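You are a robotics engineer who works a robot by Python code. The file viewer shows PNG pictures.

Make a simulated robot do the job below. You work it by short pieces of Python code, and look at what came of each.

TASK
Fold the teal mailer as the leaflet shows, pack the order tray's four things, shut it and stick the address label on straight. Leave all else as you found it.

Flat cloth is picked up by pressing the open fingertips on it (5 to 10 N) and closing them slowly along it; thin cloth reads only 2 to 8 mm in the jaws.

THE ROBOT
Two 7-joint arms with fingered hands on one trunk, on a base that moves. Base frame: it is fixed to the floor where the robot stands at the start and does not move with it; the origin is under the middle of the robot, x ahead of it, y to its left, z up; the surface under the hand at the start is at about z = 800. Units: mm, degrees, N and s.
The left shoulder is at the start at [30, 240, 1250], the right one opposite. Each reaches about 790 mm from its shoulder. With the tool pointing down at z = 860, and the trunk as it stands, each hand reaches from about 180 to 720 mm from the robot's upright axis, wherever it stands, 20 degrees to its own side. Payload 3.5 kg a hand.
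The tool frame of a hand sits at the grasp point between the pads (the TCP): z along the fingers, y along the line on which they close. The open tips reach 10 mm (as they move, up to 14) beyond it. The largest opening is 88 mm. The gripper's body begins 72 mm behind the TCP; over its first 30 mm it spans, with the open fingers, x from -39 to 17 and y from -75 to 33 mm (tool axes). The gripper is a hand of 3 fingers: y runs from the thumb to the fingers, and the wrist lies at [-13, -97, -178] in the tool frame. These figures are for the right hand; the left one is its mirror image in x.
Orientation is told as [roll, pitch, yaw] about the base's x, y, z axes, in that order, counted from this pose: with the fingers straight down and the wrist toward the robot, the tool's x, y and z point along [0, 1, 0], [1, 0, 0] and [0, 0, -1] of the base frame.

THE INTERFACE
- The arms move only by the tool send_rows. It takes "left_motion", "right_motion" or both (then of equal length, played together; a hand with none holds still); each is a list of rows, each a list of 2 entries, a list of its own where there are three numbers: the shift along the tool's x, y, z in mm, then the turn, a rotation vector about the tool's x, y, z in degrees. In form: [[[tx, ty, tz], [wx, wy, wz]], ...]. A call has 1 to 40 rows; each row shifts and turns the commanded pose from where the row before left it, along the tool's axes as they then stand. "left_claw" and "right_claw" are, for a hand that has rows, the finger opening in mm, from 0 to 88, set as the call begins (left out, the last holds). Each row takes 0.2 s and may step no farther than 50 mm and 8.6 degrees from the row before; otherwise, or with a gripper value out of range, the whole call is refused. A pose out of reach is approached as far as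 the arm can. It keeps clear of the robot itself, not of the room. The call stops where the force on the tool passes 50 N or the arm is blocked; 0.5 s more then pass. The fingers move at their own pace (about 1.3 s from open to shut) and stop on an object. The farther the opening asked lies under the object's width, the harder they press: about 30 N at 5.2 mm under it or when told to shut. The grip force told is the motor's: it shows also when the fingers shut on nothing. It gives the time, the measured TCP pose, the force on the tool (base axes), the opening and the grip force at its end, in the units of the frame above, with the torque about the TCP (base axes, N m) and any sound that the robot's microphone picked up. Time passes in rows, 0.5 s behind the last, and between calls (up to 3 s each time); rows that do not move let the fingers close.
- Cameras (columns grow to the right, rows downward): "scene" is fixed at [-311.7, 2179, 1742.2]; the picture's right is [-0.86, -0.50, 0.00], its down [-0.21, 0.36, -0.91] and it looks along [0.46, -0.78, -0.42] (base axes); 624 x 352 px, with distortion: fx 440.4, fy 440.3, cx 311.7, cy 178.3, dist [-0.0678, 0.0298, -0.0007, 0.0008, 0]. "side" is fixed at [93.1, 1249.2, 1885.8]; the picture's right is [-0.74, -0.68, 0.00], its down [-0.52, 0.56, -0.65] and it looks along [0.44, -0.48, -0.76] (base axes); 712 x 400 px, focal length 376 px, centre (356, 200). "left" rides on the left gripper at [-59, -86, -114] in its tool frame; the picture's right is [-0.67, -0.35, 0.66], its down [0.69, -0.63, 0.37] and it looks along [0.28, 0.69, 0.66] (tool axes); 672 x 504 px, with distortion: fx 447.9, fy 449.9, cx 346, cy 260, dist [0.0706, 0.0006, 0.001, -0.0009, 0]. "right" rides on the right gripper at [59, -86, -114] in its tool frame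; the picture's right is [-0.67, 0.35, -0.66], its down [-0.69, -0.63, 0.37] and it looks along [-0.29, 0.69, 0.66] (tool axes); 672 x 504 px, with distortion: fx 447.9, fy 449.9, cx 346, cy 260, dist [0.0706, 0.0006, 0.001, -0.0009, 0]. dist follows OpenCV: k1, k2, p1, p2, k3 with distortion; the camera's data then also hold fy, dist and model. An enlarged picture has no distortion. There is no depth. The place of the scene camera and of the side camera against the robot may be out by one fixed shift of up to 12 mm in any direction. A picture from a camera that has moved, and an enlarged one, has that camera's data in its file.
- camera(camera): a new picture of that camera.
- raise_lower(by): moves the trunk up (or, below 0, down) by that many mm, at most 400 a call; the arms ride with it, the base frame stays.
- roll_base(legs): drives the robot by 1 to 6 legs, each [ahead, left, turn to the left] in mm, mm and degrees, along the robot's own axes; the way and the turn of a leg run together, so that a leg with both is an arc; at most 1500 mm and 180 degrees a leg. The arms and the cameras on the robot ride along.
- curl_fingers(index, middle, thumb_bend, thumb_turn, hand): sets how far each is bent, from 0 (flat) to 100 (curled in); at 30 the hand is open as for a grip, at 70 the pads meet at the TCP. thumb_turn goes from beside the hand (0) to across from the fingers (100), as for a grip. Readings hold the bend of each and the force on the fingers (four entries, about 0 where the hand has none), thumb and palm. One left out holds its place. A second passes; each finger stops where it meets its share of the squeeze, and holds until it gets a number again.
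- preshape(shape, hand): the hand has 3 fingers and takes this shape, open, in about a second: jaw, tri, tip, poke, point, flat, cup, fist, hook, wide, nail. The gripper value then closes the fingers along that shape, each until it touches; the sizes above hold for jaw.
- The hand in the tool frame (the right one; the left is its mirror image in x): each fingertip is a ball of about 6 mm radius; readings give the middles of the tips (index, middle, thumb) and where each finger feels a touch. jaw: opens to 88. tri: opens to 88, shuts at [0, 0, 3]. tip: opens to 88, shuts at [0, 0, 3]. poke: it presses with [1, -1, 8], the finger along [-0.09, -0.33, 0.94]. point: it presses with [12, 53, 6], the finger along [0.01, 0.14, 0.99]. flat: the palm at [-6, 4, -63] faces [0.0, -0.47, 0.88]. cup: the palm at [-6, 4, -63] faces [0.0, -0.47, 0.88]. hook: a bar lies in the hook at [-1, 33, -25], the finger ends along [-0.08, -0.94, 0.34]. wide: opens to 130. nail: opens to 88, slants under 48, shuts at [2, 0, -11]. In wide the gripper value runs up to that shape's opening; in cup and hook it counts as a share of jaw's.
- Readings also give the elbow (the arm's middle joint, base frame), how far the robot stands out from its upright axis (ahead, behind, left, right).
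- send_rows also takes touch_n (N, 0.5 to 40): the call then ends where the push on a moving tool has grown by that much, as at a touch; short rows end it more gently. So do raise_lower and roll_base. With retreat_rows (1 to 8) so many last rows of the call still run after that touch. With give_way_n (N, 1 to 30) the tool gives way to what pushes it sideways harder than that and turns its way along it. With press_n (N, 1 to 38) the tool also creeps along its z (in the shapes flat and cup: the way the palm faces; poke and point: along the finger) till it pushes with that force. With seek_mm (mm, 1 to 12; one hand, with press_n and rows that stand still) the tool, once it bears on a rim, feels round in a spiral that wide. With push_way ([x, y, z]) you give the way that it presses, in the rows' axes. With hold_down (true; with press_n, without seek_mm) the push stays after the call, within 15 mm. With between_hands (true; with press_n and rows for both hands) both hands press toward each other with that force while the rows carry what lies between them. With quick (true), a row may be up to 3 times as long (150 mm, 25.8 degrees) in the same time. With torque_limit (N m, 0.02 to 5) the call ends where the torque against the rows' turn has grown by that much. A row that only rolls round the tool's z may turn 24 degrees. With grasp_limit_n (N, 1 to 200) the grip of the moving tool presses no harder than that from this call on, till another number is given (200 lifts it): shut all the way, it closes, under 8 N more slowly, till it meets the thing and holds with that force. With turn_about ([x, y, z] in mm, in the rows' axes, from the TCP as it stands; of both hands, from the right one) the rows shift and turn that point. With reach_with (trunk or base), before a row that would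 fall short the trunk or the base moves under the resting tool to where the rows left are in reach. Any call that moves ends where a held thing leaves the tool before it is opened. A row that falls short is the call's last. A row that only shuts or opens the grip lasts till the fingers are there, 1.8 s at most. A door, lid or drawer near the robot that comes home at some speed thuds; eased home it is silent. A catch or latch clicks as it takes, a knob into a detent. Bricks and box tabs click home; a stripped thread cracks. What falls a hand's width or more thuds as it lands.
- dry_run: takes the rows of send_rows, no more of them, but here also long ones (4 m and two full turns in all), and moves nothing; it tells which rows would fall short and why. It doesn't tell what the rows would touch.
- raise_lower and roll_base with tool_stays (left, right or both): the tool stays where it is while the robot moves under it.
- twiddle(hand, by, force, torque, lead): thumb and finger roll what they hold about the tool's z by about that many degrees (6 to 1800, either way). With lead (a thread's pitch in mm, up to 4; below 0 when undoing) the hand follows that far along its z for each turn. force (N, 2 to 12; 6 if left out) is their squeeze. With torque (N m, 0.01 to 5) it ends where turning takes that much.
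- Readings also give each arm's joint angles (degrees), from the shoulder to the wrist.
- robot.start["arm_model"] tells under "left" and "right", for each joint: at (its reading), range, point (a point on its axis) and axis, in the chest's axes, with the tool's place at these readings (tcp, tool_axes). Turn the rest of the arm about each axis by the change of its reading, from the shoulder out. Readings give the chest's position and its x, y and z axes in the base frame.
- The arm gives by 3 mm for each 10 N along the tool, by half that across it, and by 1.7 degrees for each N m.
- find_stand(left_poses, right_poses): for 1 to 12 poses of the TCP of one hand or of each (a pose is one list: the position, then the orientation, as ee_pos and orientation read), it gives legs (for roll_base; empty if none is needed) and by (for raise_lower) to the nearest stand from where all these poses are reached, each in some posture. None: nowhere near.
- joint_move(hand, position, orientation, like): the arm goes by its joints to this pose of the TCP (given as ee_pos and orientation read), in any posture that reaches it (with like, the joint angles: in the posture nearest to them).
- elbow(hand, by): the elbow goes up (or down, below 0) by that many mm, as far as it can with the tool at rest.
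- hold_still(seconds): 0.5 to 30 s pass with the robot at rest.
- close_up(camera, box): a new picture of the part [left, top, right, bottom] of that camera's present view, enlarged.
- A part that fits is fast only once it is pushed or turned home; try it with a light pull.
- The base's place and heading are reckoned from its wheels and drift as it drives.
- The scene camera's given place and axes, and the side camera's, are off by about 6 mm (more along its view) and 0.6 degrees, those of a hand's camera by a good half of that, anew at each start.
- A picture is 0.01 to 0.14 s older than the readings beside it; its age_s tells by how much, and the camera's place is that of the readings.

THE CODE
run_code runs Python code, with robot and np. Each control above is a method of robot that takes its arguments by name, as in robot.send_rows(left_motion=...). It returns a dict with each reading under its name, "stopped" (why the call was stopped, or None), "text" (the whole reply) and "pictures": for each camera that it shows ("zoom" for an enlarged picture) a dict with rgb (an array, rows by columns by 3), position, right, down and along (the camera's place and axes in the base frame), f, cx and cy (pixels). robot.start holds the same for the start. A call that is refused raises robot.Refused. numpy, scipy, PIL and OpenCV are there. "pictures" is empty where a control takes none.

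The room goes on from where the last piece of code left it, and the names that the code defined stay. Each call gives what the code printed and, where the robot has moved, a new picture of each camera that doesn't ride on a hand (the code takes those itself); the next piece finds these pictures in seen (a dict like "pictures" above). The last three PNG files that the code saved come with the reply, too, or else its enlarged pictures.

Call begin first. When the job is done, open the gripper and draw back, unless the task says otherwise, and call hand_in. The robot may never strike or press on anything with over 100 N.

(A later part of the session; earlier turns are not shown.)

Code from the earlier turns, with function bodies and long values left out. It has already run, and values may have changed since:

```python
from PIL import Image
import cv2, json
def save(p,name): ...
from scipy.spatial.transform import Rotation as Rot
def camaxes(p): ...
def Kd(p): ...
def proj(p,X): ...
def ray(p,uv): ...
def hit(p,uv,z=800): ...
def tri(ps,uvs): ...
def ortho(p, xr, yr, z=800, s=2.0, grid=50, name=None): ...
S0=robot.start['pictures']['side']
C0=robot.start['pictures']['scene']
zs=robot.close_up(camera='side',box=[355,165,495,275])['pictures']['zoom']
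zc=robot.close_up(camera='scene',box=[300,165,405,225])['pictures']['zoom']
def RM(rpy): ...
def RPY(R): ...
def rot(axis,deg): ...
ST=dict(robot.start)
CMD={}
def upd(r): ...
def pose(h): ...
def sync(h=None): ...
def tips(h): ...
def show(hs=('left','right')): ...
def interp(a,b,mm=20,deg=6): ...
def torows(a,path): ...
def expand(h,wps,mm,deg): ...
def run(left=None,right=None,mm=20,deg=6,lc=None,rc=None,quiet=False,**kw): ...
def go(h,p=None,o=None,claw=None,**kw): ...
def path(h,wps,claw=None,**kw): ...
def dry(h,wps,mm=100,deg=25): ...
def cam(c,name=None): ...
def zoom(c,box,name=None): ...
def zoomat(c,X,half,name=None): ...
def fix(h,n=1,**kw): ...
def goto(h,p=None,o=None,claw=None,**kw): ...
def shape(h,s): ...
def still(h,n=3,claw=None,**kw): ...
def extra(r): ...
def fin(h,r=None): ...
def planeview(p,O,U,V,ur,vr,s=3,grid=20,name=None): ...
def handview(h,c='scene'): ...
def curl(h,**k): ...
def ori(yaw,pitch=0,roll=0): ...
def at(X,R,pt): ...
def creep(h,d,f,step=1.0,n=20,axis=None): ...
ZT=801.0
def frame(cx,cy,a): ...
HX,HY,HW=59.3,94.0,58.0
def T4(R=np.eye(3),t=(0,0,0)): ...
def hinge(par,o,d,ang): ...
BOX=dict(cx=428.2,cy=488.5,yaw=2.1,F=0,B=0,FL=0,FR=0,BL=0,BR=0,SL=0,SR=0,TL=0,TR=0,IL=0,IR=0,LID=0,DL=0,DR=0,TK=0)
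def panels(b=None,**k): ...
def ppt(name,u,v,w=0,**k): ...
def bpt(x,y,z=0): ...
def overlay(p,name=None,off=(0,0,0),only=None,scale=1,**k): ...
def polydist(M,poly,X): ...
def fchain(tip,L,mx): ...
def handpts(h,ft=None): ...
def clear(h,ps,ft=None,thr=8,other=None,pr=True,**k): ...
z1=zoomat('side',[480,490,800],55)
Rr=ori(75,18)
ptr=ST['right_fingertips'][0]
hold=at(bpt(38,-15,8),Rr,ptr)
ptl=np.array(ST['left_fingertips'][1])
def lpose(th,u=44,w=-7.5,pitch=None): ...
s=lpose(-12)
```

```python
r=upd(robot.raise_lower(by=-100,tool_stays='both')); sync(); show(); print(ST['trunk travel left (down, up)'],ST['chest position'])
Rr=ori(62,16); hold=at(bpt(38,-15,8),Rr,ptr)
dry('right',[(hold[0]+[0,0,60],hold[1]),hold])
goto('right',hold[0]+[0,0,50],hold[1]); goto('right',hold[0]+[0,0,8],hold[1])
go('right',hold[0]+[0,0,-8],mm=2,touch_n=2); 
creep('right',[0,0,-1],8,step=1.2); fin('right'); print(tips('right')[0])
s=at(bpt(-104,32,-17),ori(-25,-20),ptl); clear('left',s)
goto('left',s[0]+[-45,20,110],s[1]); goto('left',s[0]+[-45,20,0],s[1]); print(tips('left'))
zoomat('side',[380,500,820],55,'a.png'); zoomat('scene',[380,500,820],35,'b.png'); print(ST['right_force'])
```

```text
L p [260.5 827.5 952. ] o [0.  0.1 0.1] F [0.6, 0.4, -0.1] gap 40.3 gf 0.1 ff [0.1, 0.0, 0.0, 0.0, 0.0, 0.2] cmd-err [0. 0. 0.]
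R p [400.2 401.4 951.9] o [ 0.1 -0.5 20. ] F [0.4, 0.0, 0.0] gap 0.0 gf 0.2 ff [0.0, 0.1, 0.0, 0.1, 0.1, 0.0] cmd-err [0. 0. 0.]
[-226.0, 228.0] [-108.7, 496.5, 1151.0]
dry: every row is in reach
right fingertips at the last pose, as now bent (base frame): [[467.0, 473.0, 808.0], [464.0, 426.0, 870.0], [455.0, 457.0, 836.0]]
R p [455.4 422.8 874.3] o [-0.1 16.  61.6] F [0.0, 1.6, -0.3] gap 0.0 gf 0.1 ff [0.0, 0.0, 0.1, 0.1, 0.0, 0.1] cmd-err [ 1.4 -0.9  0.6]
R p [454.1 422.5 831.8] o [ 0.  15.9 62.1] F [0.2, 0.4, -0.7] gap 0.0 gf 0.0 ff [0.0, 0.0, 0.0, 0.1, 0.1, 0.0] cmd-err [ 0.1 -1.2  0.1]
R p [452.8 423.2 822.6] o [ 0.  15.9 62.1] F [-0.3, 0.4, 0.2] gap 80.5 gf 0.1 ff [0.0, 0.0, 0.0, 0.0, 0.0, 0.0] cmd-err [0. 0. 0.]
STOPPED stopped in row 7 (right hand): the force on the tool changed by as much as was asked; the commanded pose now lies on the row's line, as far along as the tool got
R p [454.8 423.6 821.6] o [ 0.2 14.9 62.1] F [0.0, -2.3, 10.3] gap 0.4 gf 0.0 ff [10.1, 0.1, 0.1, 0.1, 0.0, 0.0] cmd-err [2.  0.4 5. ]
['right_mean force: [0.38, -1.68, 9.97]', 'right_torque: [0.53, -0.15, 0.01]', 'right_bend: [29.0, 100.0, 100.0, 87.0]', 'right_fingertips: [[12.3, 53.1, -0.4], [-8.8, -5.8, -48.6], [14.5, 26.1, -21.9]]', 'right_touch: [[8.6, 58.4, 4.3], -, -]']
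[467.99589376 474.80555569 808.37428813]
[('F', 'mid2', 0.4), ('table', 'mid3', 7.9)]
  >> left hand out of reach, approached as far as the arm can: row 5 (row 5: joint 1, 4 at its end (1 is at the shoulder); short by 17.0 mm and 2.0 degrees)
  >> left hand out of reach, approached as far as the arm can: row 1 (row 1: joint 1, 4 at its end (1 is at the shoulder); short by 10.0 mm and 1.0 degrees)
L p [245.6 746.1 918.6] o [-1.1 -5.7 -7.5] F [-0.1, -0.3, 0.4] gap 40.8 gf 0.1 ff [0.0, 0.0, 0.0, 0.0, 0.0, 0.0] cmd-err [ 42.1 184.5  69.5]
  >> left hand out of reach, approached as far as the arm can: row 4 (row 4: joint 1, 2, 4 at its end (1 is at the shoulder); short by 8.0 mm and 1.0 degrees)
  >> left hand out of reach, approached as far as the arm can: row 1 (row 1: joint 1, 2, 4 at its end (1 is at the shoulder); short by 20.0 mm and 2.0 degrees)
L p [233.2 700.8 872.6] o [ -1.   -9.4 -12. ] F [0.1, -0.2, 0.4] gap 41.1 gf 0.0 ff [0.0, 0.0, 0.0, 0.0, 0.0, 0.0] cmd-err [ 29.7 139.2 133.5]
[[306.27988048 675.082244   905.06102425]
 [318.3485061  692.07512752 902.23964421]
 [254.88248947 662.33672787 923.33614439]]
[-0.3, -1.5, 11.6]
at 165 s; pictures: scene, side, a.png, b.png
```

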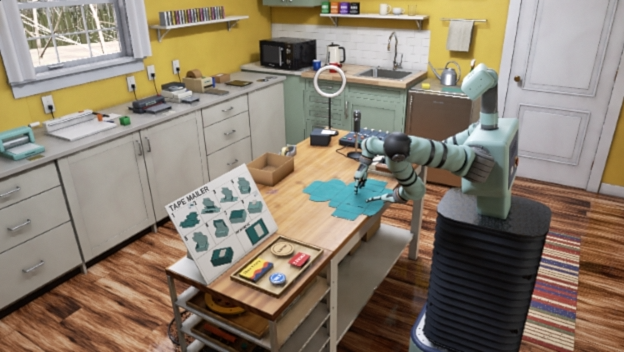

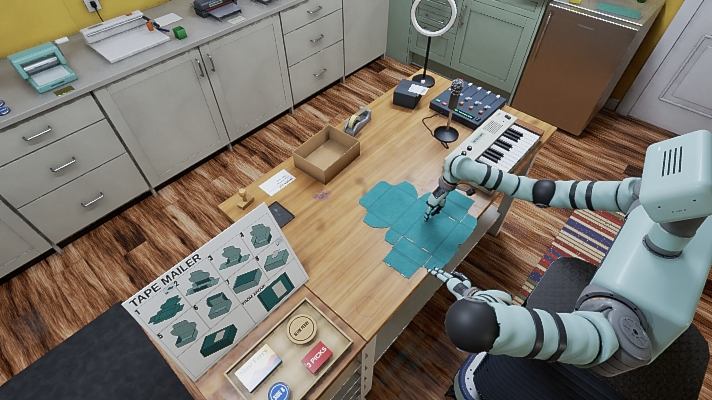

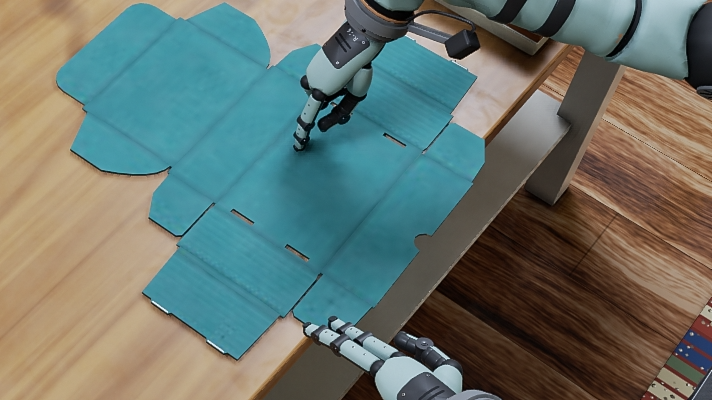

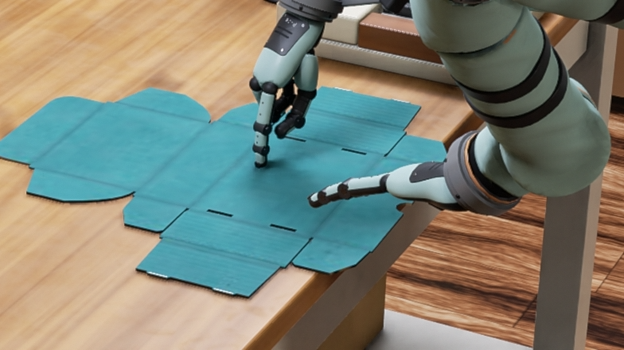

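```python
AM=robot.start['arm_model']
def chest():
    return np.array(ST['chest position'],float),np.array(ST['chest axes'],float).T
def fkc(h,q):
    m=AM[h]; Rr_=np.eye(3); t=np.zeros(3); pts=[]; axs=[]
    for i in range(7):
        a=np.array(m['axis'][i]); p=np.array(m['point'][i]); Ri=rot(a,q[i]-m['at'][i])
        pts.append(Rr_@p+t); axs.append(Rr_@a)
        t=Rr_@(p-Ri@p)+t; Rr_=Rr_@Ri
    A=np.array(m['tool_axes']).T; U,_,V=np.linalg.svd(A)
    return Rr_@np.array(m['tcp'])+t,Rr_@U@V,np.array(pts),np.array(axs)
def fk(h,q,ch=None):
    c,C=ch or chest(); p,R,pts,axs=fkc(h,q); return c+C@p,C@R,c+pts@C.T,axs@C.T
def ik(h,ps,q0,ch=None,it=60,marg=4,center=0.0):
    q=np.array(q0,float); rg=np.array(AM[h]['range']); lo,hi=rg[:,0]+marg,rg[:,1]-marg
    for k in range(it):
        p,R,pts,axs=fk(h,q,ch); e=np.r_[ps[0]-p,200*Rot.from_matrix(ps[1]@R.T).as_rotvec()]
        if np.linalg.norm(e)<0.3 and (k>8 or not center): break
        J=np.vstack([np.cross(axs,p-pts).T,200*axs.T])
        for rep in range(3):
            Ji=J.T@np.linalg.inv(J@J.T+100*np.eye(6)); dq=np.degrees(Ji@e)
            bad=((q<=lo+1e-6)&(dq<0))|((q>=hi-1e-6)&(dq>0))
            if not bad.any(): break
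            J[:,bad]=0
        if center and k<8:
            g=-center*((q-(lo+hi)/2)/((hi-lo)/2))**3*10; dq+=(np.eye(7)-np.linalg.pinv(J)@J)@g
        dq*=min(1,20/max(1e-9,abs(dq).max())); q=np.clip(q+dq,lo,hi)
    return q,float(np.linalg.norm(e))
def margin(h,q):
    rg=np.array(AM[h]['range']); return float(np.minimum(q-rg[:,0],rg[:,1]-q).min())
def postures(h,ps,n=40,ch=None,pr=True):
    rg=np.array(AM[h]['range']); rs=np.random.RandomState(0); out=[]
    for i in range(n):
        q,e=ik(h,ps,rs.uniform(rg[:,0]*.7,rg[:,1]*.7),ch,center=1.0)
        if e<1 and not any(abs(q-o).max()<20 for o in out): out.append(q)
    out.sort(key=lambda q:-margin(h,q))
    if pr:
        for q in out[:10]: print(np.round(q),'margin',round(margin(h,q)),'elbow',np.round(fk(h,q,ch)[2][3]))
    return out
for h in('left','right'):
    print(ST[h+'_joint angles'],np.round(fk(h,ST[h+'_joint angles'])[0]-pose(h)[0],1),ST[h+'_elbow'])
print('start'); Q=postures('left',(s[0]+[-45,20,0],s[1]))
print('end'); Q2=postures('left',lpose(120))
```

```text
[-67.0, 146.1, 38.3, 143.8, 18.6, -68.4, 147.2] [-14.7  -4.3   6.6] [125.7, 925.5, 1253.0]
[56.8, 12.5, -20.4, 64.8, 73.8, -103.6, 1.0] [-13.8  -4.    9.3] [188.9, 245.5, 975.1]
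start
[-19.   3. -26. 122.  14. -48.   3.] margin 22 elbow [-200.  732.  865.]
[ -7.  23. -40. 123.  -1. -51.  41.] margin 21 elbow [-139.  833.  867.]
[   4.   34.  -52.  123.  143.   57. -146.] margin 21 elbow [-81. 881. 884.]
[ 15.  41. -64. 124.  -8. -64.  82.] margin 20 elbow [-26. 906. 907.]
[  36.   47.  -86.  124.  131.   76. -114.] margin 20 elbow [ 65. 913. 955.]
[-26. -16. -16. 122.  28. -51. -27.] margin 7 elbow [-216.  638.  887.]
end
[ 17.   6. -24. 119.  35. -99.  38.] margin 25 elbow [ -7. 746. 854.]
[ 30.  28. -41. 119.  42. -93.  63.] margin 25 elbow [ 61. 840. 903.]
[ 11. -12. -13. 118.  27. -99.  18.] margin 11 elbow [-45. 657. 855.]
[ 10. -14. -12. 118. 145.  99. 135.] margin 9 elbow [-48. 648. 858.]
at 165 s; pictures: none, as the robot has not moved
```

```python
def chest():
    C=np.array(ST['chest axes'],float).T
    return np.array(ST['chest position'],float)+C@[15,4,-7],C
class Short(Exception): pass
def run(left=None,right=None,mm=20,deg=6,lc=None,rc=None,quiet=False,check=True,**kw):
    P={}
    if left is not None: P['left']=expand('left',left,mm,deg)
    if right is not None: P['right']=expand('right',right,mm,deg)
    n=max(len(v) for v in P.values())
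    for h in P: P[h]+= [P[h][-1]]*(n-len(P[h]))
    for i in range(0,n,40):
        a={h+'_motion':torows(CMD[h],P[h][i:i+40]) for h in P}
        if check and max(np.abs(np.array(v)).sum() for v in a.values())>8:
            t=robot.dry_run(**a)['text']
            if 'fall short' in t: raise Short('dry: '+t[:500])
        a.update(kw)
        if lc is not None: a['left_claw']=lc
        if rc is not None: a['right_claw']=rc
        r=upd(robot.send_rows(**a)); extra(r)
        for h in P: CMD[h]=P[h][i:i+40][-1]
        short='out of reach' in r['text']
        if r['stopped'] or short or 'press_n' in kw or 'give_way_n' in kw:
            for h in P: sync(h)
        if short: show(); raise Short('fell short')
        if r['stopped']: break
    if not quiet: show(list(P))
    return r
def jm(h,ps,like=None):
    a=dict(hand=h,position=[float(x) for x in ps[0]],orientation=[float(x) for x in RPY(ps[1])])
    if like is not None: a['like']=[float(x) for x in like]
    r=upd(robot.joint_move(**a)); extra(r); sync(h); show(h); print(ST[h+'_joint angles']); return r
sync('left')
go('left',[290,800,950])
tgt=(np.array([260,760,920.]),ori(-25,-15))
Q=postures('left',tgt)
```

```text
L p [291.8 799.2 950.2] o [ -1.3  -9.3 -12.2] F [0.1, 0.5, 0.0] gap 40.2 gf 0.0 ff [0.1, 0.0, 0.0, 0.1, 0.1, 0.0] cmd-err [ 1.8 -0.8  0.2]
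[-47. 120.  24. 139.   5. -30. 114.] margin 5 elbow [   3.  999. 1255.]
[-38. 125.  14. 140. 160.  31. -69.] margin 4 elbow [  16.  986. 1275.]
[-33. 139.   3. 140. 139.  37. -44.] margin 4 elbow [  48.  942. 1316.]
at 167 s; pictures: scene, side
```

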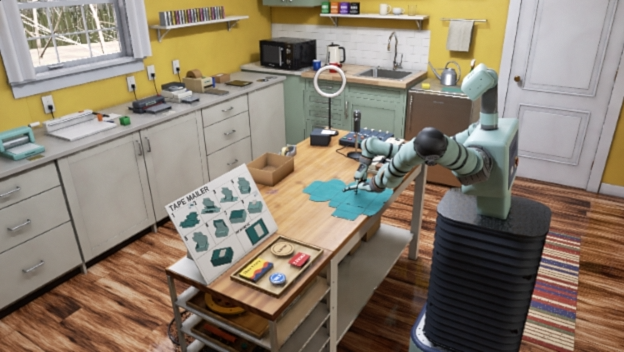

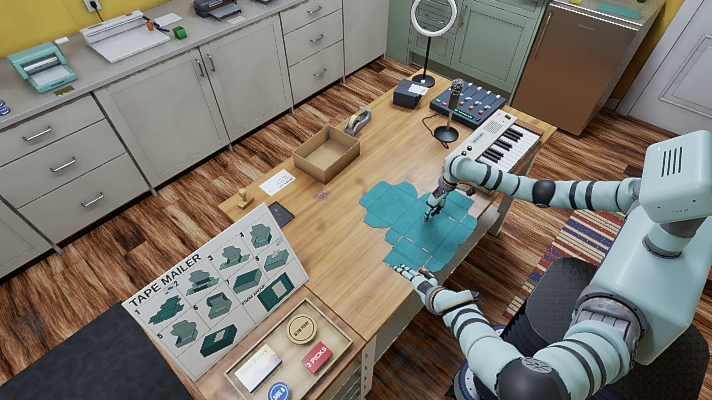

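```python
tgt=(np.array([420,740,920.]),ori(-25,-15))
Q=postures('left',tgt)
go('left',*tgt); print(ST['left_joint angles'],ST['left_elbow'])
```

```text
[ 28.  37.  -2. 111.  70. -86.  26.] margin 33 elbow [ 67. 900. 923.]
[ 38.  67. -31. 112.  67. -55.  40.] margin 32 elbow [  73.  988. 1047.]
[ 53.  78. -55. 113.  61. -41.  50.] margin 31 elbow [  86.  997. 1115.]
[  35.    0.   27.  112.   61. -116.    7.] margin 23 elbow [ 96. 727. 882.]
[  71.   82.  -79.  113. -144.   31. -134.] margin 20 elbow [  98.  991. 1165.]
[  28.   43.   -7.  111. -155.   79.  163.] margin 9 elbow [ 66. 925. 943.]
[  47.  -16.   47.  113.   51. -125.   -9.] margin 7 elbow [122. 640. 917.]
[ 38.  -6.  33. 112. 157. 120. 101.] margin 7 elbow [103. 697. 889.]
[ 110.  -18.  129.  113.    2. -105.  -75.] margin 5 elbow [ 196.  555. 1150.]
[ 118.   71. -141.  112.  160.   21.  -52.] margin 4 elbow [ 141.  927. 1277.]
L p [420.1 737.1 920.9] o [ -0.2 -15.  -24.9] F [0.5, -0.4, -0.2] gap 41.2 gf 0.0 ff [0.1, 0.0, 0.1, 0.0, 0.0, 0.0] cmd-err [ 0.1 -2.9  0.9]
[-66.6, 143.9, 47.9, 105.6, 4.3, -15.7, 121.1] [119.8, 931.3, 1258.1]
at 169 s; pictures: scene, side
```

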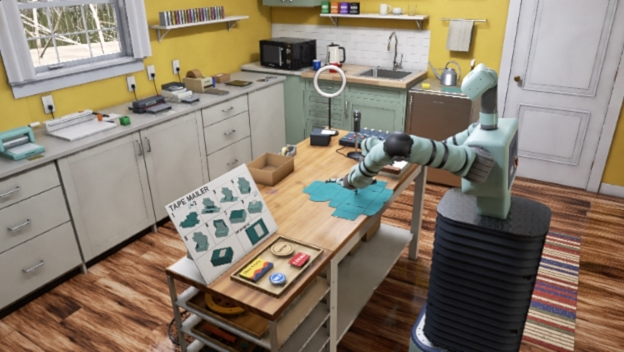

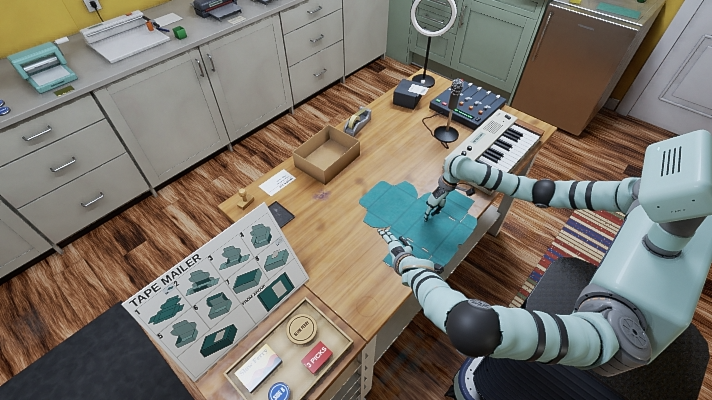

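```python
r=upd(robot.elbow(hand='left',by=-300)); extra(r); sync('left'); show(); print(ST['left_joint angles'],ST['left_elbow'])
```

```text
>> left hand out of reach, approached as far as the arm can: row 1
L p [419.9 737.3 921. ] o [ -0.2 -15.1 -24.9] F [-0.7, -0.6, 0.2] gap 40.9 gf 0.0 ff [0.0, 0.0, 0.0, 0.1, 0.0, 0.1] cmd-err [0. 0. 0.]
R p [453.2 424.  821. ] o [ 0.3 14.7 62.2] F [0.8, -1.0, 9.3] gap 80.3 gf 0.1 ff [10.2, 0.1, 0.1, 0.0, 0.0, 0.0] cmd-err [0.4 0.8 4.4]
[-66.7, 143.8, 48.0, 105.6, 4.3, -15.9, 121.2] [119.8, 931.3, 1258.1]
at 170 s; pictures: scene, side
```

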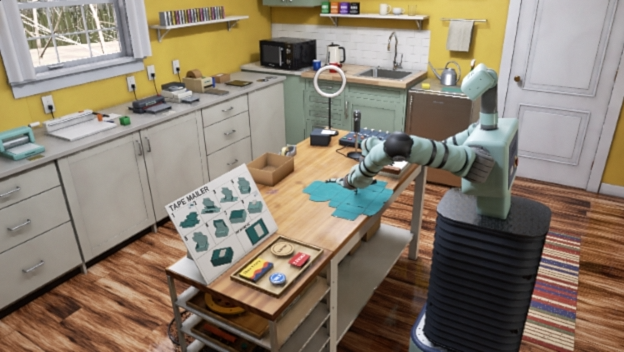

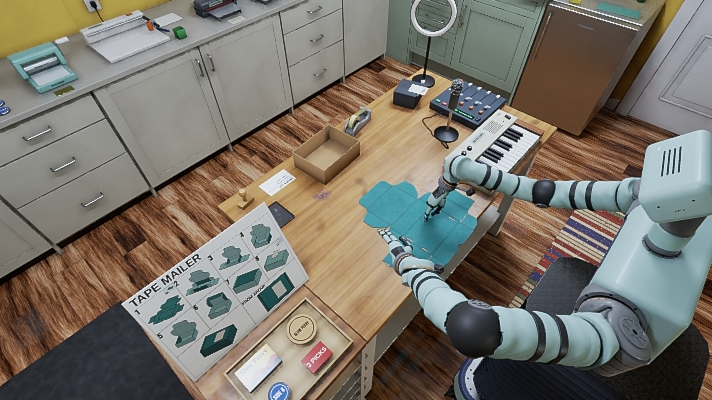

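```python
def jprev(h,q1):
    q0=np.array(ST[h+'_joint angles'])
    for t in np.linspace(0,1,7):
        p,R,pts,_=fk(h,q0+(np.array(q1)-q0)*t); print(np.round(p+R@ST[h+'_fingertips'][1]),np.round(pts[5]),np.round(pts[3]))
go('left',[420,780,980],quiet=True)
tgt=(np.array([420,780,980.]),ori(-25,-15))
q1,e=ik('left',tgt,[28,37,-2,111,70,-86,26]); print(q1,e); jprev('left',q1)
```

```text
[ 31.37255206  44.8065762    3.80365009 110.6888407   82.030573
 -91.81204552  27.92119374] 0.1085923951613846
[ 494.  753. 1019.] [ 293.  850. 1124.] [  77.  939. 1291.]
[ 508.  883. 1133.] [ 267.  914. 1172.] [   9.  985. 1278.]
[ 481.  997. 1177.] [ 237.  960. 1183.] [ -40. 1019. 1228.]
[ 457. 1058. 1147.] [ 223.  982. 1167.] [ -59. 1035. 1153.]
[ 463. 1038. 1078.] [ 234.  971. 1139.] [ -40. 1027. 1071.]
[ 490.  928. 1022.] [ 264.  927. 1120.] [  10.  992. 1002.]
[ 498.  753. 1018.] [ 299.  850. 1127.] [ 79. 930. 960.]
at 171 s; pictures: scene, side
```

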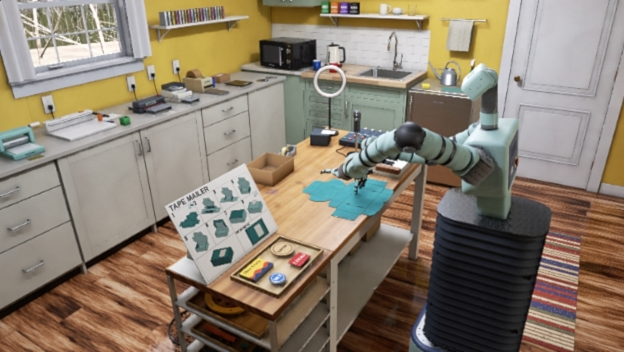

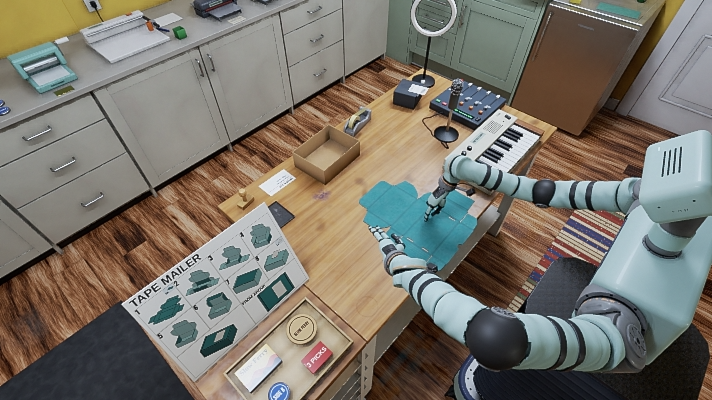

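```python
try: jm('left',tgt,q1)
except robot.Refused as e: print('refused',e)
```

```text
L p [420.7 780.4 980.8] o [  0.3 -14.9 -25.2] F [-0.6, -0.1, -0.4] gap 41.0 gf 0.0 ff [0.1, 0.0, 0.0, 0.0, 0.0, 0.0] cmd-err [0. 0. 0.]
[30.3, 55.6, -3.9, 112.3, 81.5, -79.1, 29.7]
at 173 s; pictures: scene, side
```

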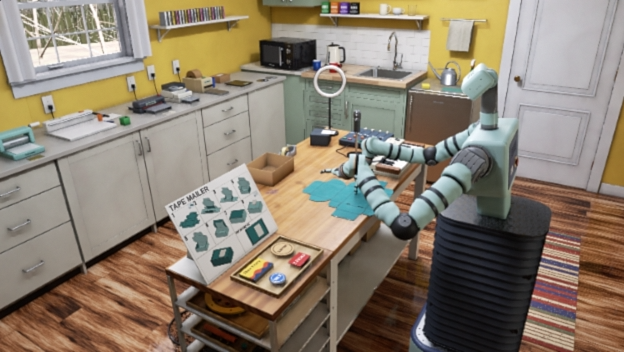

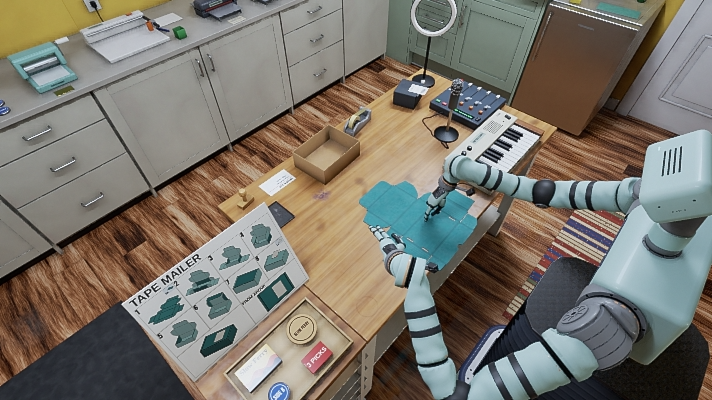

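```python
Rl=ori(-25,-20)
W=[at([450,680,870],ori(-25,-12),ptl),at([330,570,840],ori(-25,-14),ptl),at([288,540,825],Rl,ptl),at([288,540,784],Rl,ptl)]
for w in W: clear('left',w,other=hold)
path('left',W); fix('left'); print(tips('left'),ST['left_joint angles'])
goto('left',*s); print(tips('left'))
zoomat('side',[380,500,820],45,'a.png'); zoomat('scene',[380,500,820],30,'b.png'); print(ST['right_force'])
```

```text
[]
[]
[]
[]
L p [214.  561.9 739.7] o [ -0.3 -20.2 -24.9] F [-0.6, 0.2, -0.4] gap 40.6 gf 0.1 ff [0.1, 0.1, 0.1, 0.1, 0.0, 0.0] cmd-err [ 0.6 -3.1  0.6]
[[271.95446083 527.31583662 785.54753062]
 [287.78472484 541.12798931 784.54894193]
 [217.02967361 527.94427061 794.76668562]] [-8.7, 22.0, -39.1, 124.5, -1.2, -51.1, 38.5]
L p [251.5 541.8 739. ] o [  0.  -20.5 -24.9] F [0.1, 0.2, -0.2] gap 40.7 gf 0.1 ff [0.1, 0.1, 0.0, 0.1, 0.0, 0.0] cmd-err [ 3.   0.2 -0.1]
[[309.9354138  503.31961599 785.47959187]
 [325.7683271  517.13788311 784.61683439]
 [254.95066297 503.15484923 794.18935809]]
[0.7, 0.8, 9.3]
at 182 s; pictures: scene, side, a.png, b.png
```

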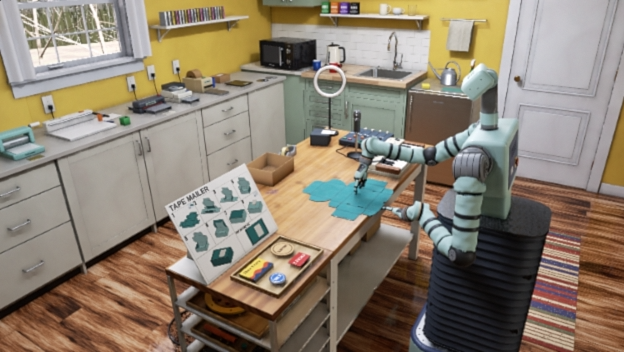

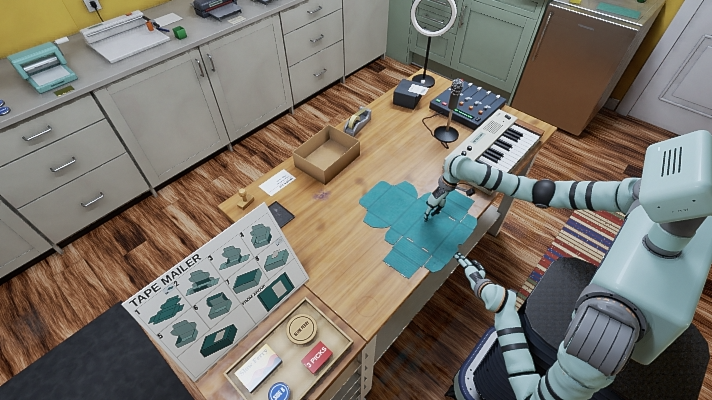

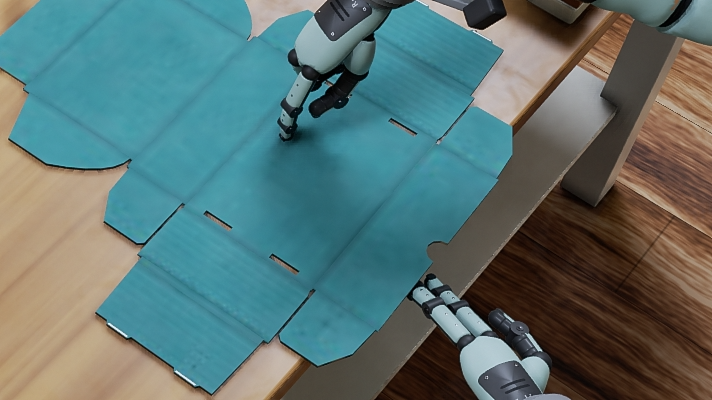

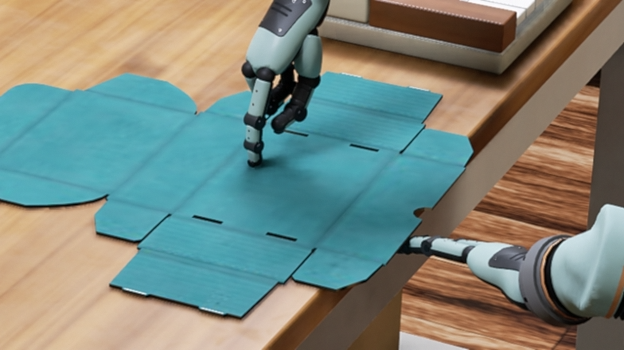

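```python
def mf(h): return np.round(ST.get(h+'_mean force'),2)
go('left',*at(bpt(-104,32,2),Rl,ptl),mm=5,quiet=True); still('left',quiet=True); print(mf('left'),ST['left_finger forces'],mf('right'))
for th in (25,45,65):
    path('left',[lpose(th-10,u=42),lpose(th,u=42)],mm=5,quiet=True); still('left',quiet=True); print(th,mf('left'),ST['left_finger forces'],mf('right'))
overlay(zoomat('side',[380,500,820],45),'a.png',F=65); zoomat('scene',[380,500,820],30,'b.png');
```

```text
[-1.3   0.15 -2.05] [0.0, 2.7, 0.0, 0.1, 0.0, 0.0] [ 0.75  0.36 11.27]
25 [-2.17  0.1  -2.68] [0.1, 3.5, 0.1, 0.0, 0.0, 0.1] [ 1.27 -0.75 14.2 ]
45 [-3.27  0.1  -3.64] [0.0, 4.2, 0.0, 0.0, 0.1, 0.0] [ 1.49 -1.48 17.97]
65 [-4.65 -0.73 -3.49] [0.0, 5.0, 0.1, 0.0, 0.0, 0.0] [ 2.82 -2.45 21.43]
at 192 s; pictures: scene, side, a.png, b.png
```

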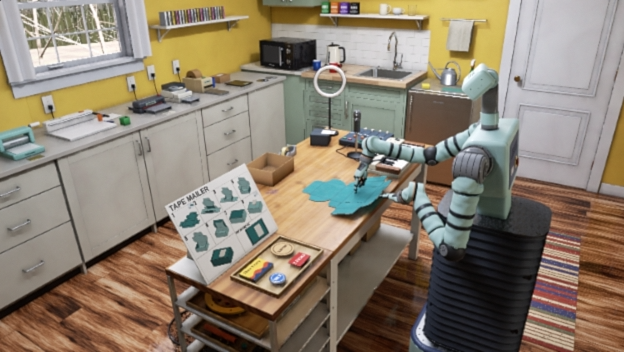

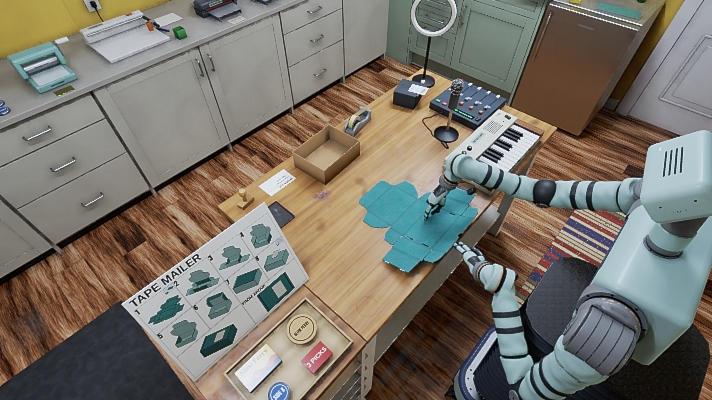

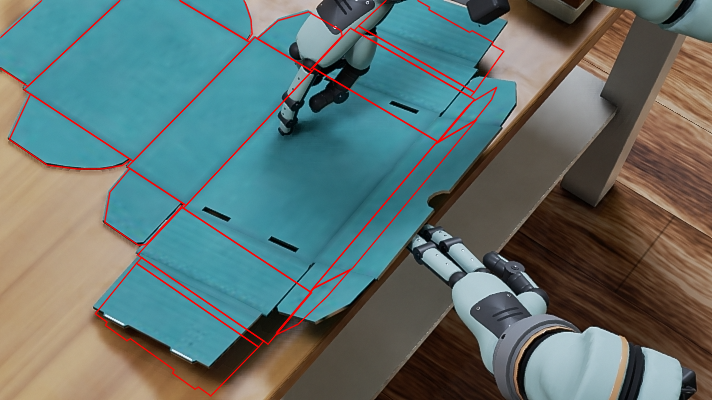

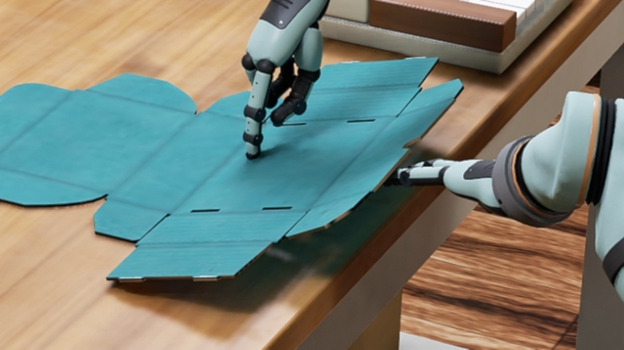

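```python
path('left',[lpose(th,u=42) for th in (55,45,35,25,15)]+[at(bpt(-104,32,2),Rl,ptl),at(bpt(-104,32,-15),Rl,ptl)],mm=5); still('left',quiet=True); print(mf('left'),mf('right'))
overlay(zoomat('side',[400,500,820],45),'a.png'); zoomat('scene',[380,500,820],30,'b.png');
```

```text
L p [250.7 541.  741.1] o [  0.1 -20.2 -25.3] F [0.6, -0.6, 0.2] gap 39.8 gf 0.0 ff [0.1, 0.1, 0.1, 0.1, 0.0, 0.1] cmd-err [ 2.2 -0.6  0. ]
[0.02 0.19 0.25] [1.57 1.27 9.28]
at 196 s; pictures: scene, side, a.png, b.png
```

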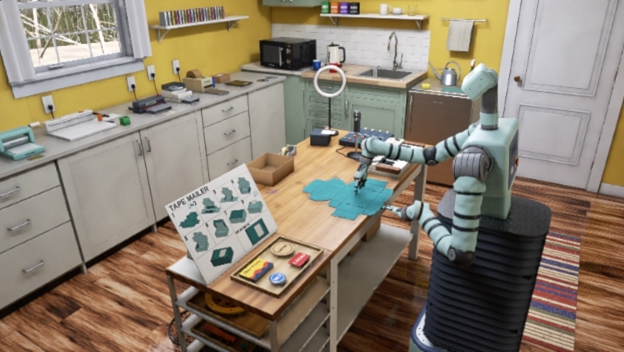

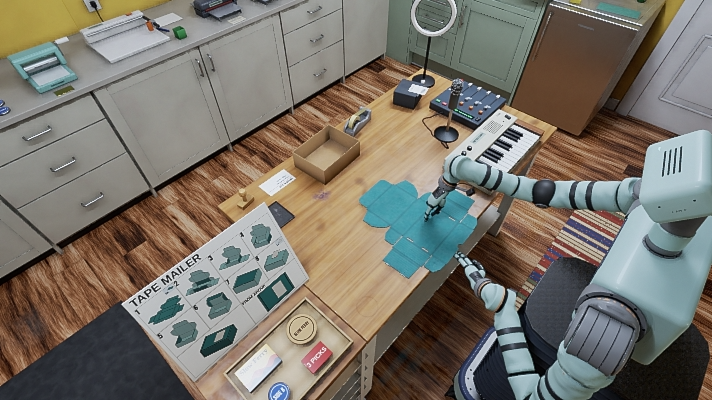

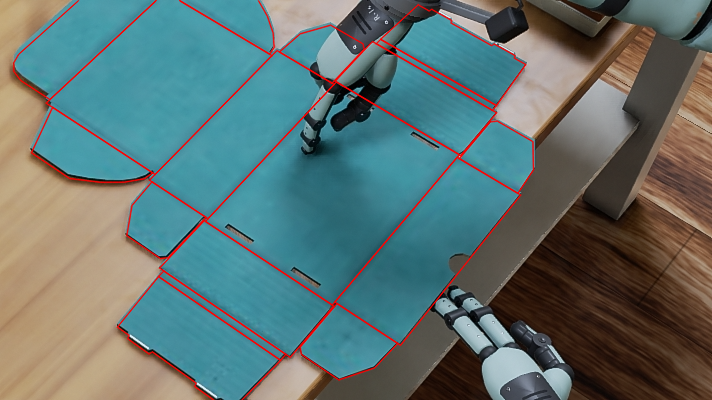

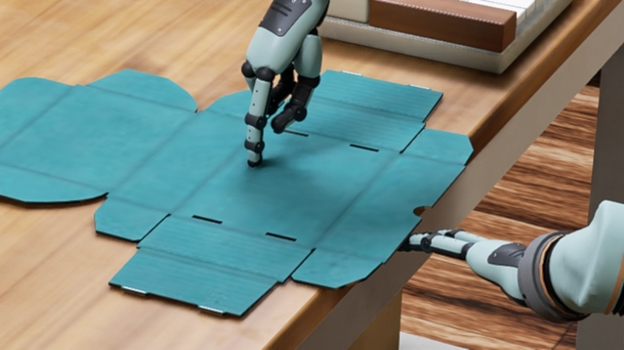

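```python
def holdat(h,X,R,pt,f=14,up=25):
    "lift, move over X and press with f newton"
    tg=at(X,R,pt); sync(h)
    if tips(h)[0][2]<X[2]+up-5: go(h,CMD[h][0]+[0,0,up],quiet=True)
    go(h,tg[0]+[0,0,up],tg[1],quiet=True); sync(h); go(h,tg[0]+[0,0,7],tg[1],quiet=True); fix(h)
    go(h,tg[0]+[0,0,-8],mm=2,touch_n=3,quiet=True)
    go(h,CMD[h][0]+[0,0,-(f-3)*0.45],quiet=True,mm=3)
    still(h,quiet=True); F=mf(h)[2]
    if abs(F-f)>2: go(h,CMD[h][0]+[0,0,-(f-F)*0.45],quiet=True); still(h,quiet=True)
    print('hold',h,mf(h),ST[h+'_finger forces'],np.round(tips(h)[0],1)); return tg
hold=at(bpt(-26,-22,8),Rr,ptr)
for F in (90,105,115,125): clear('right',hold,F=F); clear('left',lpose(F),F=F,other=hold)
holdat('right',bpt(-26,-22,8),Rr,ptr,f=15)
go('left',*at(bpt(-104,32,2),Rl,ptl),mm=5,quiet=True); still('left',quiet=True); print(mf('left'),ST['left_finger forces'],mf('right'))
for th in (25,45,65):
    path('left',[lpose(th-10,u=44),lpose(th,u=44)],mm=5,quiet=True); still('left',quiet=True); print(th,mf('left'),ST['left_finger forces'],mf('right'))
overlay(zoomat('side',[400,500,820],45),'a.png',F=65); zoomat('scene',[380,500,820],30,'b.png');
```

```text
[('base', 'idx3', 0.3), ('F', 'th2', 1.3), ('table', 'idx3', 2.3)]
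[('F', 'mid3', 0.8)]
[('base', 'idx3', 0.3), ('F', 'th2', -5.8), ('table', 'idx3', 2.3)]
[('F', 'mid3', 0.9)]
[('base', 'idx3', 0.3), ('F', 'th3', -6.8), ('table', 'idx3', 2.3)]
[('F', 'mid3', 1.0)]
[('base', 'idx3', 0.3), ('F', 'idx1', -5.7), ('table', 'idx3', 2.3)]
[('F', 'mid3', 1.0)]
hold right [-1.86 -2.55 12.3 ] [13.3, 0.1, 0.0, 0.1, 0.0, 0.0] [403.2 465.6 808.6]
[-1.15  0.24 -2.  ] [0.1, 3.3, 0.1, 0.1, 0.0, 0.0] [-0.27 -1.67 11.59]
25 [-1.36 -0.18 -2.88] [0.0, 4.4, 0.0, 0.0, 0.0, 0.0] [ 2.37  0.81 11.42]
45 [-2.35  0.12 -2.38] [0.1, 3.7, 0.0, 0.0, 0.1, 0.0] [ 2.12  1.26 12.54]
65 [-0.35 -0.02 -0.39] [0.0, 0.0, 0.0, 0.0, 0.0, 0.1] [ 2.33  1.47 11.55]
at 214 s; pictures: scene, side, a.png, b.png
```

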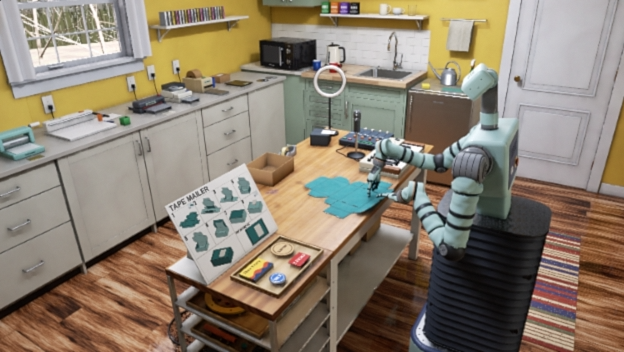

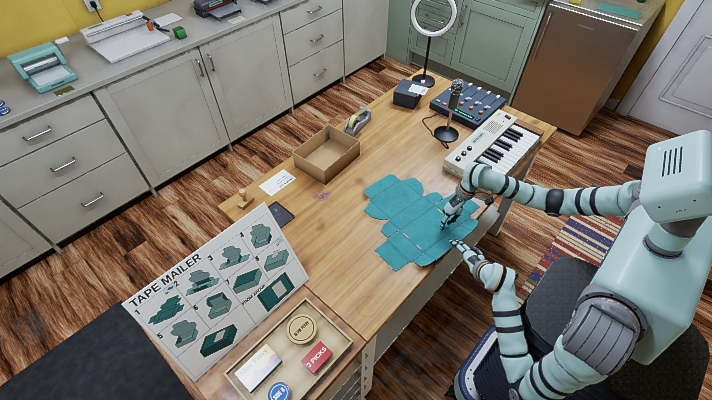

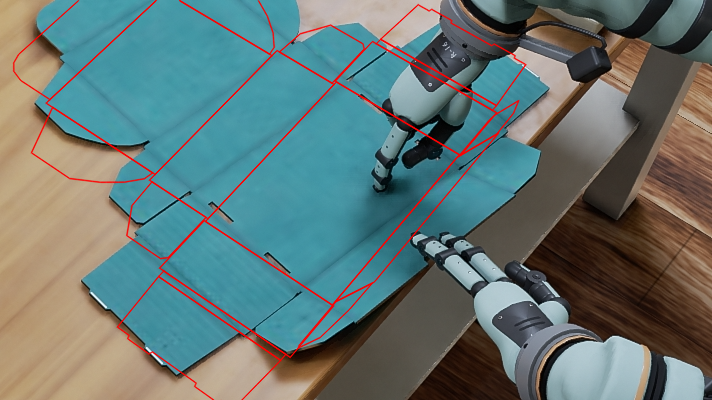

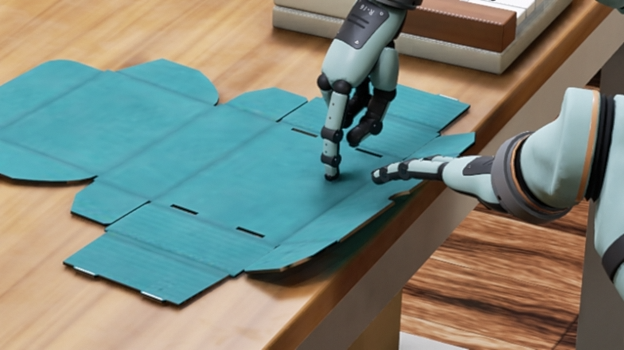

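```python
from scipy.optimize import minimize, least_squares
go('left',CMD['left'][0]+[-60,30,10],quiet=True)
def masks(p):
    im=np.asarray(p['rgb']).astype(np.uint8); hsv=cv2.cvtColor(cv2.GaussianBlur(im,(3,3),0),cv2.COLOR_RGB2HSV).astype(int)
    H,S,V=hsv[...,0],hsv[...,1],hsv[...,2]
    teal=(H>=82)&(H<=105)&(S>105)&(V>35)
    wood=((H<=28)|(H>170))&(S>35)&(V>45)
    return teal,wood
OFF={'side':np.zeros(3),'scene':np.zeros(3)}
def camoff(p):
    for k,c in(('side',S0),('scene',C0)):
        if np.linalg.norm(np.array(p['position'])-c['position'])<1: return OFF[k]
    return np.zeros(3)
_proj=proj
def proj(p,X): return _proj(p,np.array(X,float)+camoff(p))
_hit=hit
def hit(p,uv,z=ZT): o=camoff(p); return _hit(p,uv,z+o[2])-o
def tri(ps,uvs):
    A=np.zeros((3,3)); b=np.zeros(3); L=[]
    for p,uv in zip(ps,uvs):
        v=ray(p,uv)[0]; o=np.array(p['position'],float)-camoff(p); M=np.eye(3)-np.outer(v,v); A+=M; b+=M@o; L.append((M,o))
    X=np.linalg.solve(A,b); return X,[round(float(np.linalg.norm(M@(X-o))),1) for M,o in L]
def silh(p,P):
    H,W=p['rgb'].shape[:2]; m=np.zeros((H,W),np.uint8)
    for n,(M,poly) in P.items():
        X=np.array([(M@[u,v,0,1])[:3] for u,v in poly]); uv=proj(p,X)
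        if (np.abs(uv)>4000).any(): continue
        cv2.fillPoly(m,[np.round(uv*16).astype(np.int32)],255,cv2.LINE_AA,4)
    return m
def fitbox(ps,free,commit=True,**init):
    b={**BOX,**init}; D=[]
    for p in ps:
        t,w=masks(p); D.append((p,w.astype(np.float32)-t.astype(np.float32)))
    sc=np.array([3 if k in('cx','cy','dz') else 2 if k=='yaw' else 5 for k in free])
    def cost(x):
        P=panels({**b,**dict(zip(free,x*sc))}); return sum(float((silh(p,P)*w).sum()) for p,w in D)/255/1000
    x=np.array([b[k] for k in free])/sc
    for st in(2.0,0.7):
        r=minimize(cost,x,method='Nelder-Mead',options=dict(initial_simplex=np.vstack([x,x+st*np.eye(len(x))]),xatol=0.03,fatol=0.003,maxfev=120*len(x))); x=r.x
    b.update({k:round(float(v),1) for k,v in zip(free,x*sc)})
    print({k:b[k] for k in free},'cost',round(r.fun,1),'best',round(-sum((w<0).sum() for p,w in D)/1000,1))
    if commit: BOX.update(b)
    return b
# calibrate the scene camera's shift on the first flat pictures
b0=fitbox([zs],['cx','cy','yaw'],commit=False,cx=428,cy=441); b1=fitbox([zc],['cx','cy','yaw'],commit=False,cx=410,cy=435)
d=np.array([b1['cx']-b0['cx'],b1['cy']-b0['cy'],0]); v=np.array([430,480,800])-C0['position']; v/=np.linalg.norm(v)
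OFF['scene']=d-v*(d@v); print(OFF)
def look(X=None,hs=45,hc=28):
    X=bpt(40,0,30) if X is None else X
    return [zoomat('side',X,hs),zoomat('scene',X,hc)]
def ov2(ps,name='a.png',raw=False,**k):
    ims=[np.asarray(p['rgb']).astype(np.uint8) if raw else overlay(p,**k) for p in ps]; H=max(i.shape[0] for i in ims)
    ims=[cv2.resize(i,(int(i.shape[1]*H/i.shape[0]),H)) for i in ims]
    Image.fromarray(np.hstack(ims)).save(name)
L=look(hs=52,hc=32); fitbox(L,['cx','cy','yaw','F','B'],yaw=-12,cx=432,cy=480,F=15,B=2); ov2(L)
```

```text
{'cx': 428.5, 'cy': 443.6, 'yaw': 2.3} cost -89.4 best -89.6
{'cx': 408.3, 'cy': 441.8, 'yaw': 2.0} cost -74.8 best -75.7
{'side': array([0., 0., 0.]), 'scene': array([-18.15485838,  -6.4847723 ,  -2.59799439])}
{'cx': 437.4, 'cy': 486.7, 'yaw': -8.1, 'F': 23.5, 'B': 0.9} cost -154.3 best -155.0
at 215 s; pictures: scene, side, a.png
```

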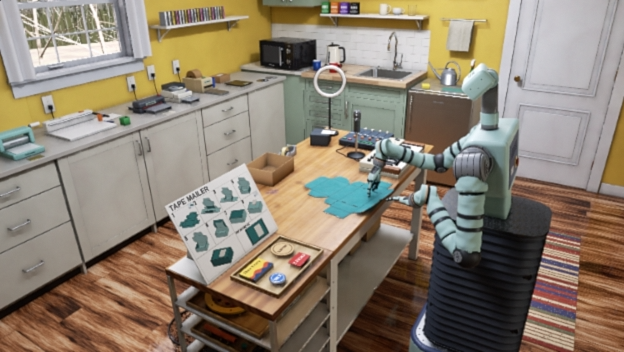

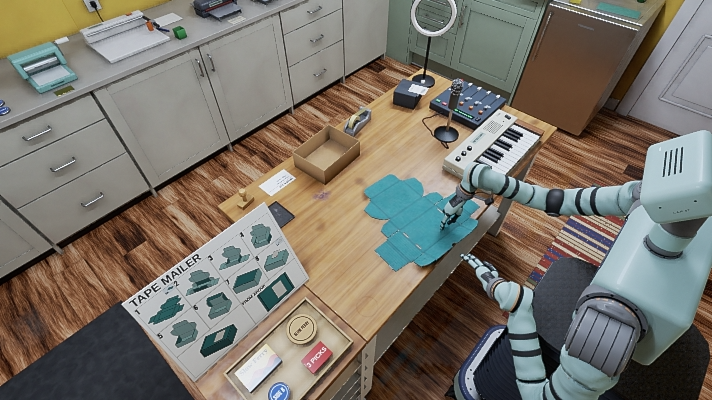

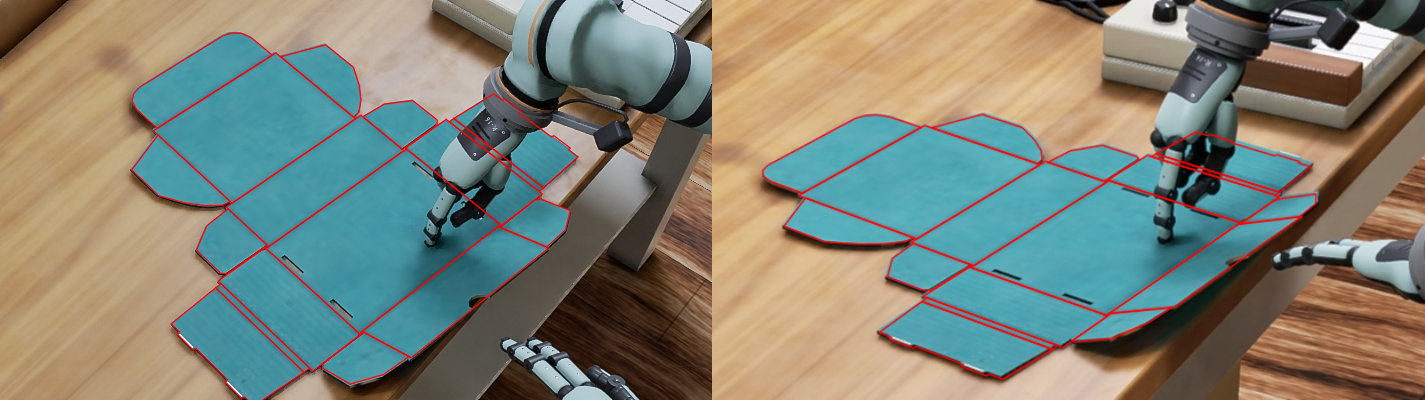

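```python
Rr=ori(BOX['yaw']+88,16); hold=at(bpt(-13,-18,8),Rr,ptr)
def lpose(th,u=42,w=-7.5,v=20,yaw=-15):
    pitch=np.interp(th,[20,120],[-20,-8])
    return at(ppt('F',u,v,w,F=th),ori(BOX['yaw']+yaw,pitch),ptl)
for F in (90,105,115): clear('right',hold,F=F); clear('left',lpose(F),F=F,other=hold)
holdat('right',bpt(-13,-18,8),Rr,ptr,f=16)
s=at(bpt(-112,-20,8),ori(BOX['yaw']-15,-20),ptl); clear('left',s)
s0=at(bpt(-140,-12,8),s[1],ptl)
goto('left',*s0); go('left',*s,mm=5)
for th in (35,55,75):
    path('left',[lpose(th-10),lpose(th)],mm=5,quiet=True); still('left',quiet=True); print(th,mf('left'),ST['left_finger forces'],mf('right'))
L=look(); fitbox(L,['cx','cy','yaw','F'],F=70); ov2(L)
```

```text
[('base', 'idx3', 0.5), ('table', 'idx3', 2.5)]
[('F', 'mid3', 0.4)]
[('base', 'idx3', 0.5), ('table', 'idx3', 2.5)]
[('F', 'mid3', 0.8)]
[('base', 'idx3', 0.5), ('table', 'idx3', 2.5)]
[('F', 'mid3', 1.0), ('hand', 'mid3-idx1', 24.1)]
hold right [-0.7  -3.51 14.4 ] [14.2, 0.1, 0.1, 0.0, 0.0, 0.1] [426.1 468.9 808.3]
[('F', 'mid3', 4.3)]
L p [222.1 516.9 760.9] o [ -0.1 -20.  -23. ] F [-0.1, 0.8, -0.4] gap 39.8 gf 0.1 ff [0.0, 0.1, 0.0, 0.0, 0.0, 0.0] cmd-err [ 0.4 -0.1 -3.2]
L p [248.7 505.  762. ] o [  0. -20. -23.] F [0.7, 0.4, -0.1] gap 40.0 gf 0.1 ff [0.1, 0.0, 0.0, 0.0, 0.0, 0.0] cmd-err [ 0.4 -0.2 -2.1]
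35 [-1.41  0.67 -2.49] [0.0, 3.2, 0.1, 0.1, 0.0, 0.1] [-0.4  -3.64 13.54]
55 [-2.9   0.3  -2.14] [0.0, 3.1, 0.0, 0.0, 0.0, 0.0] [ 2.66  0.16 12.33]
75 [-3.85  0.81 -1.83] [0.0, 4.2, 0.0, 0.0, 0.0, 0.1] [ 3.85  1.81 13.04]
{'cx': 439.3, 'cy': 488.5, 'yaw': -8.8, 'F': 70.9} cost -166.0 best -168.5
at 236 s; pictures: scene, side, a.png
```

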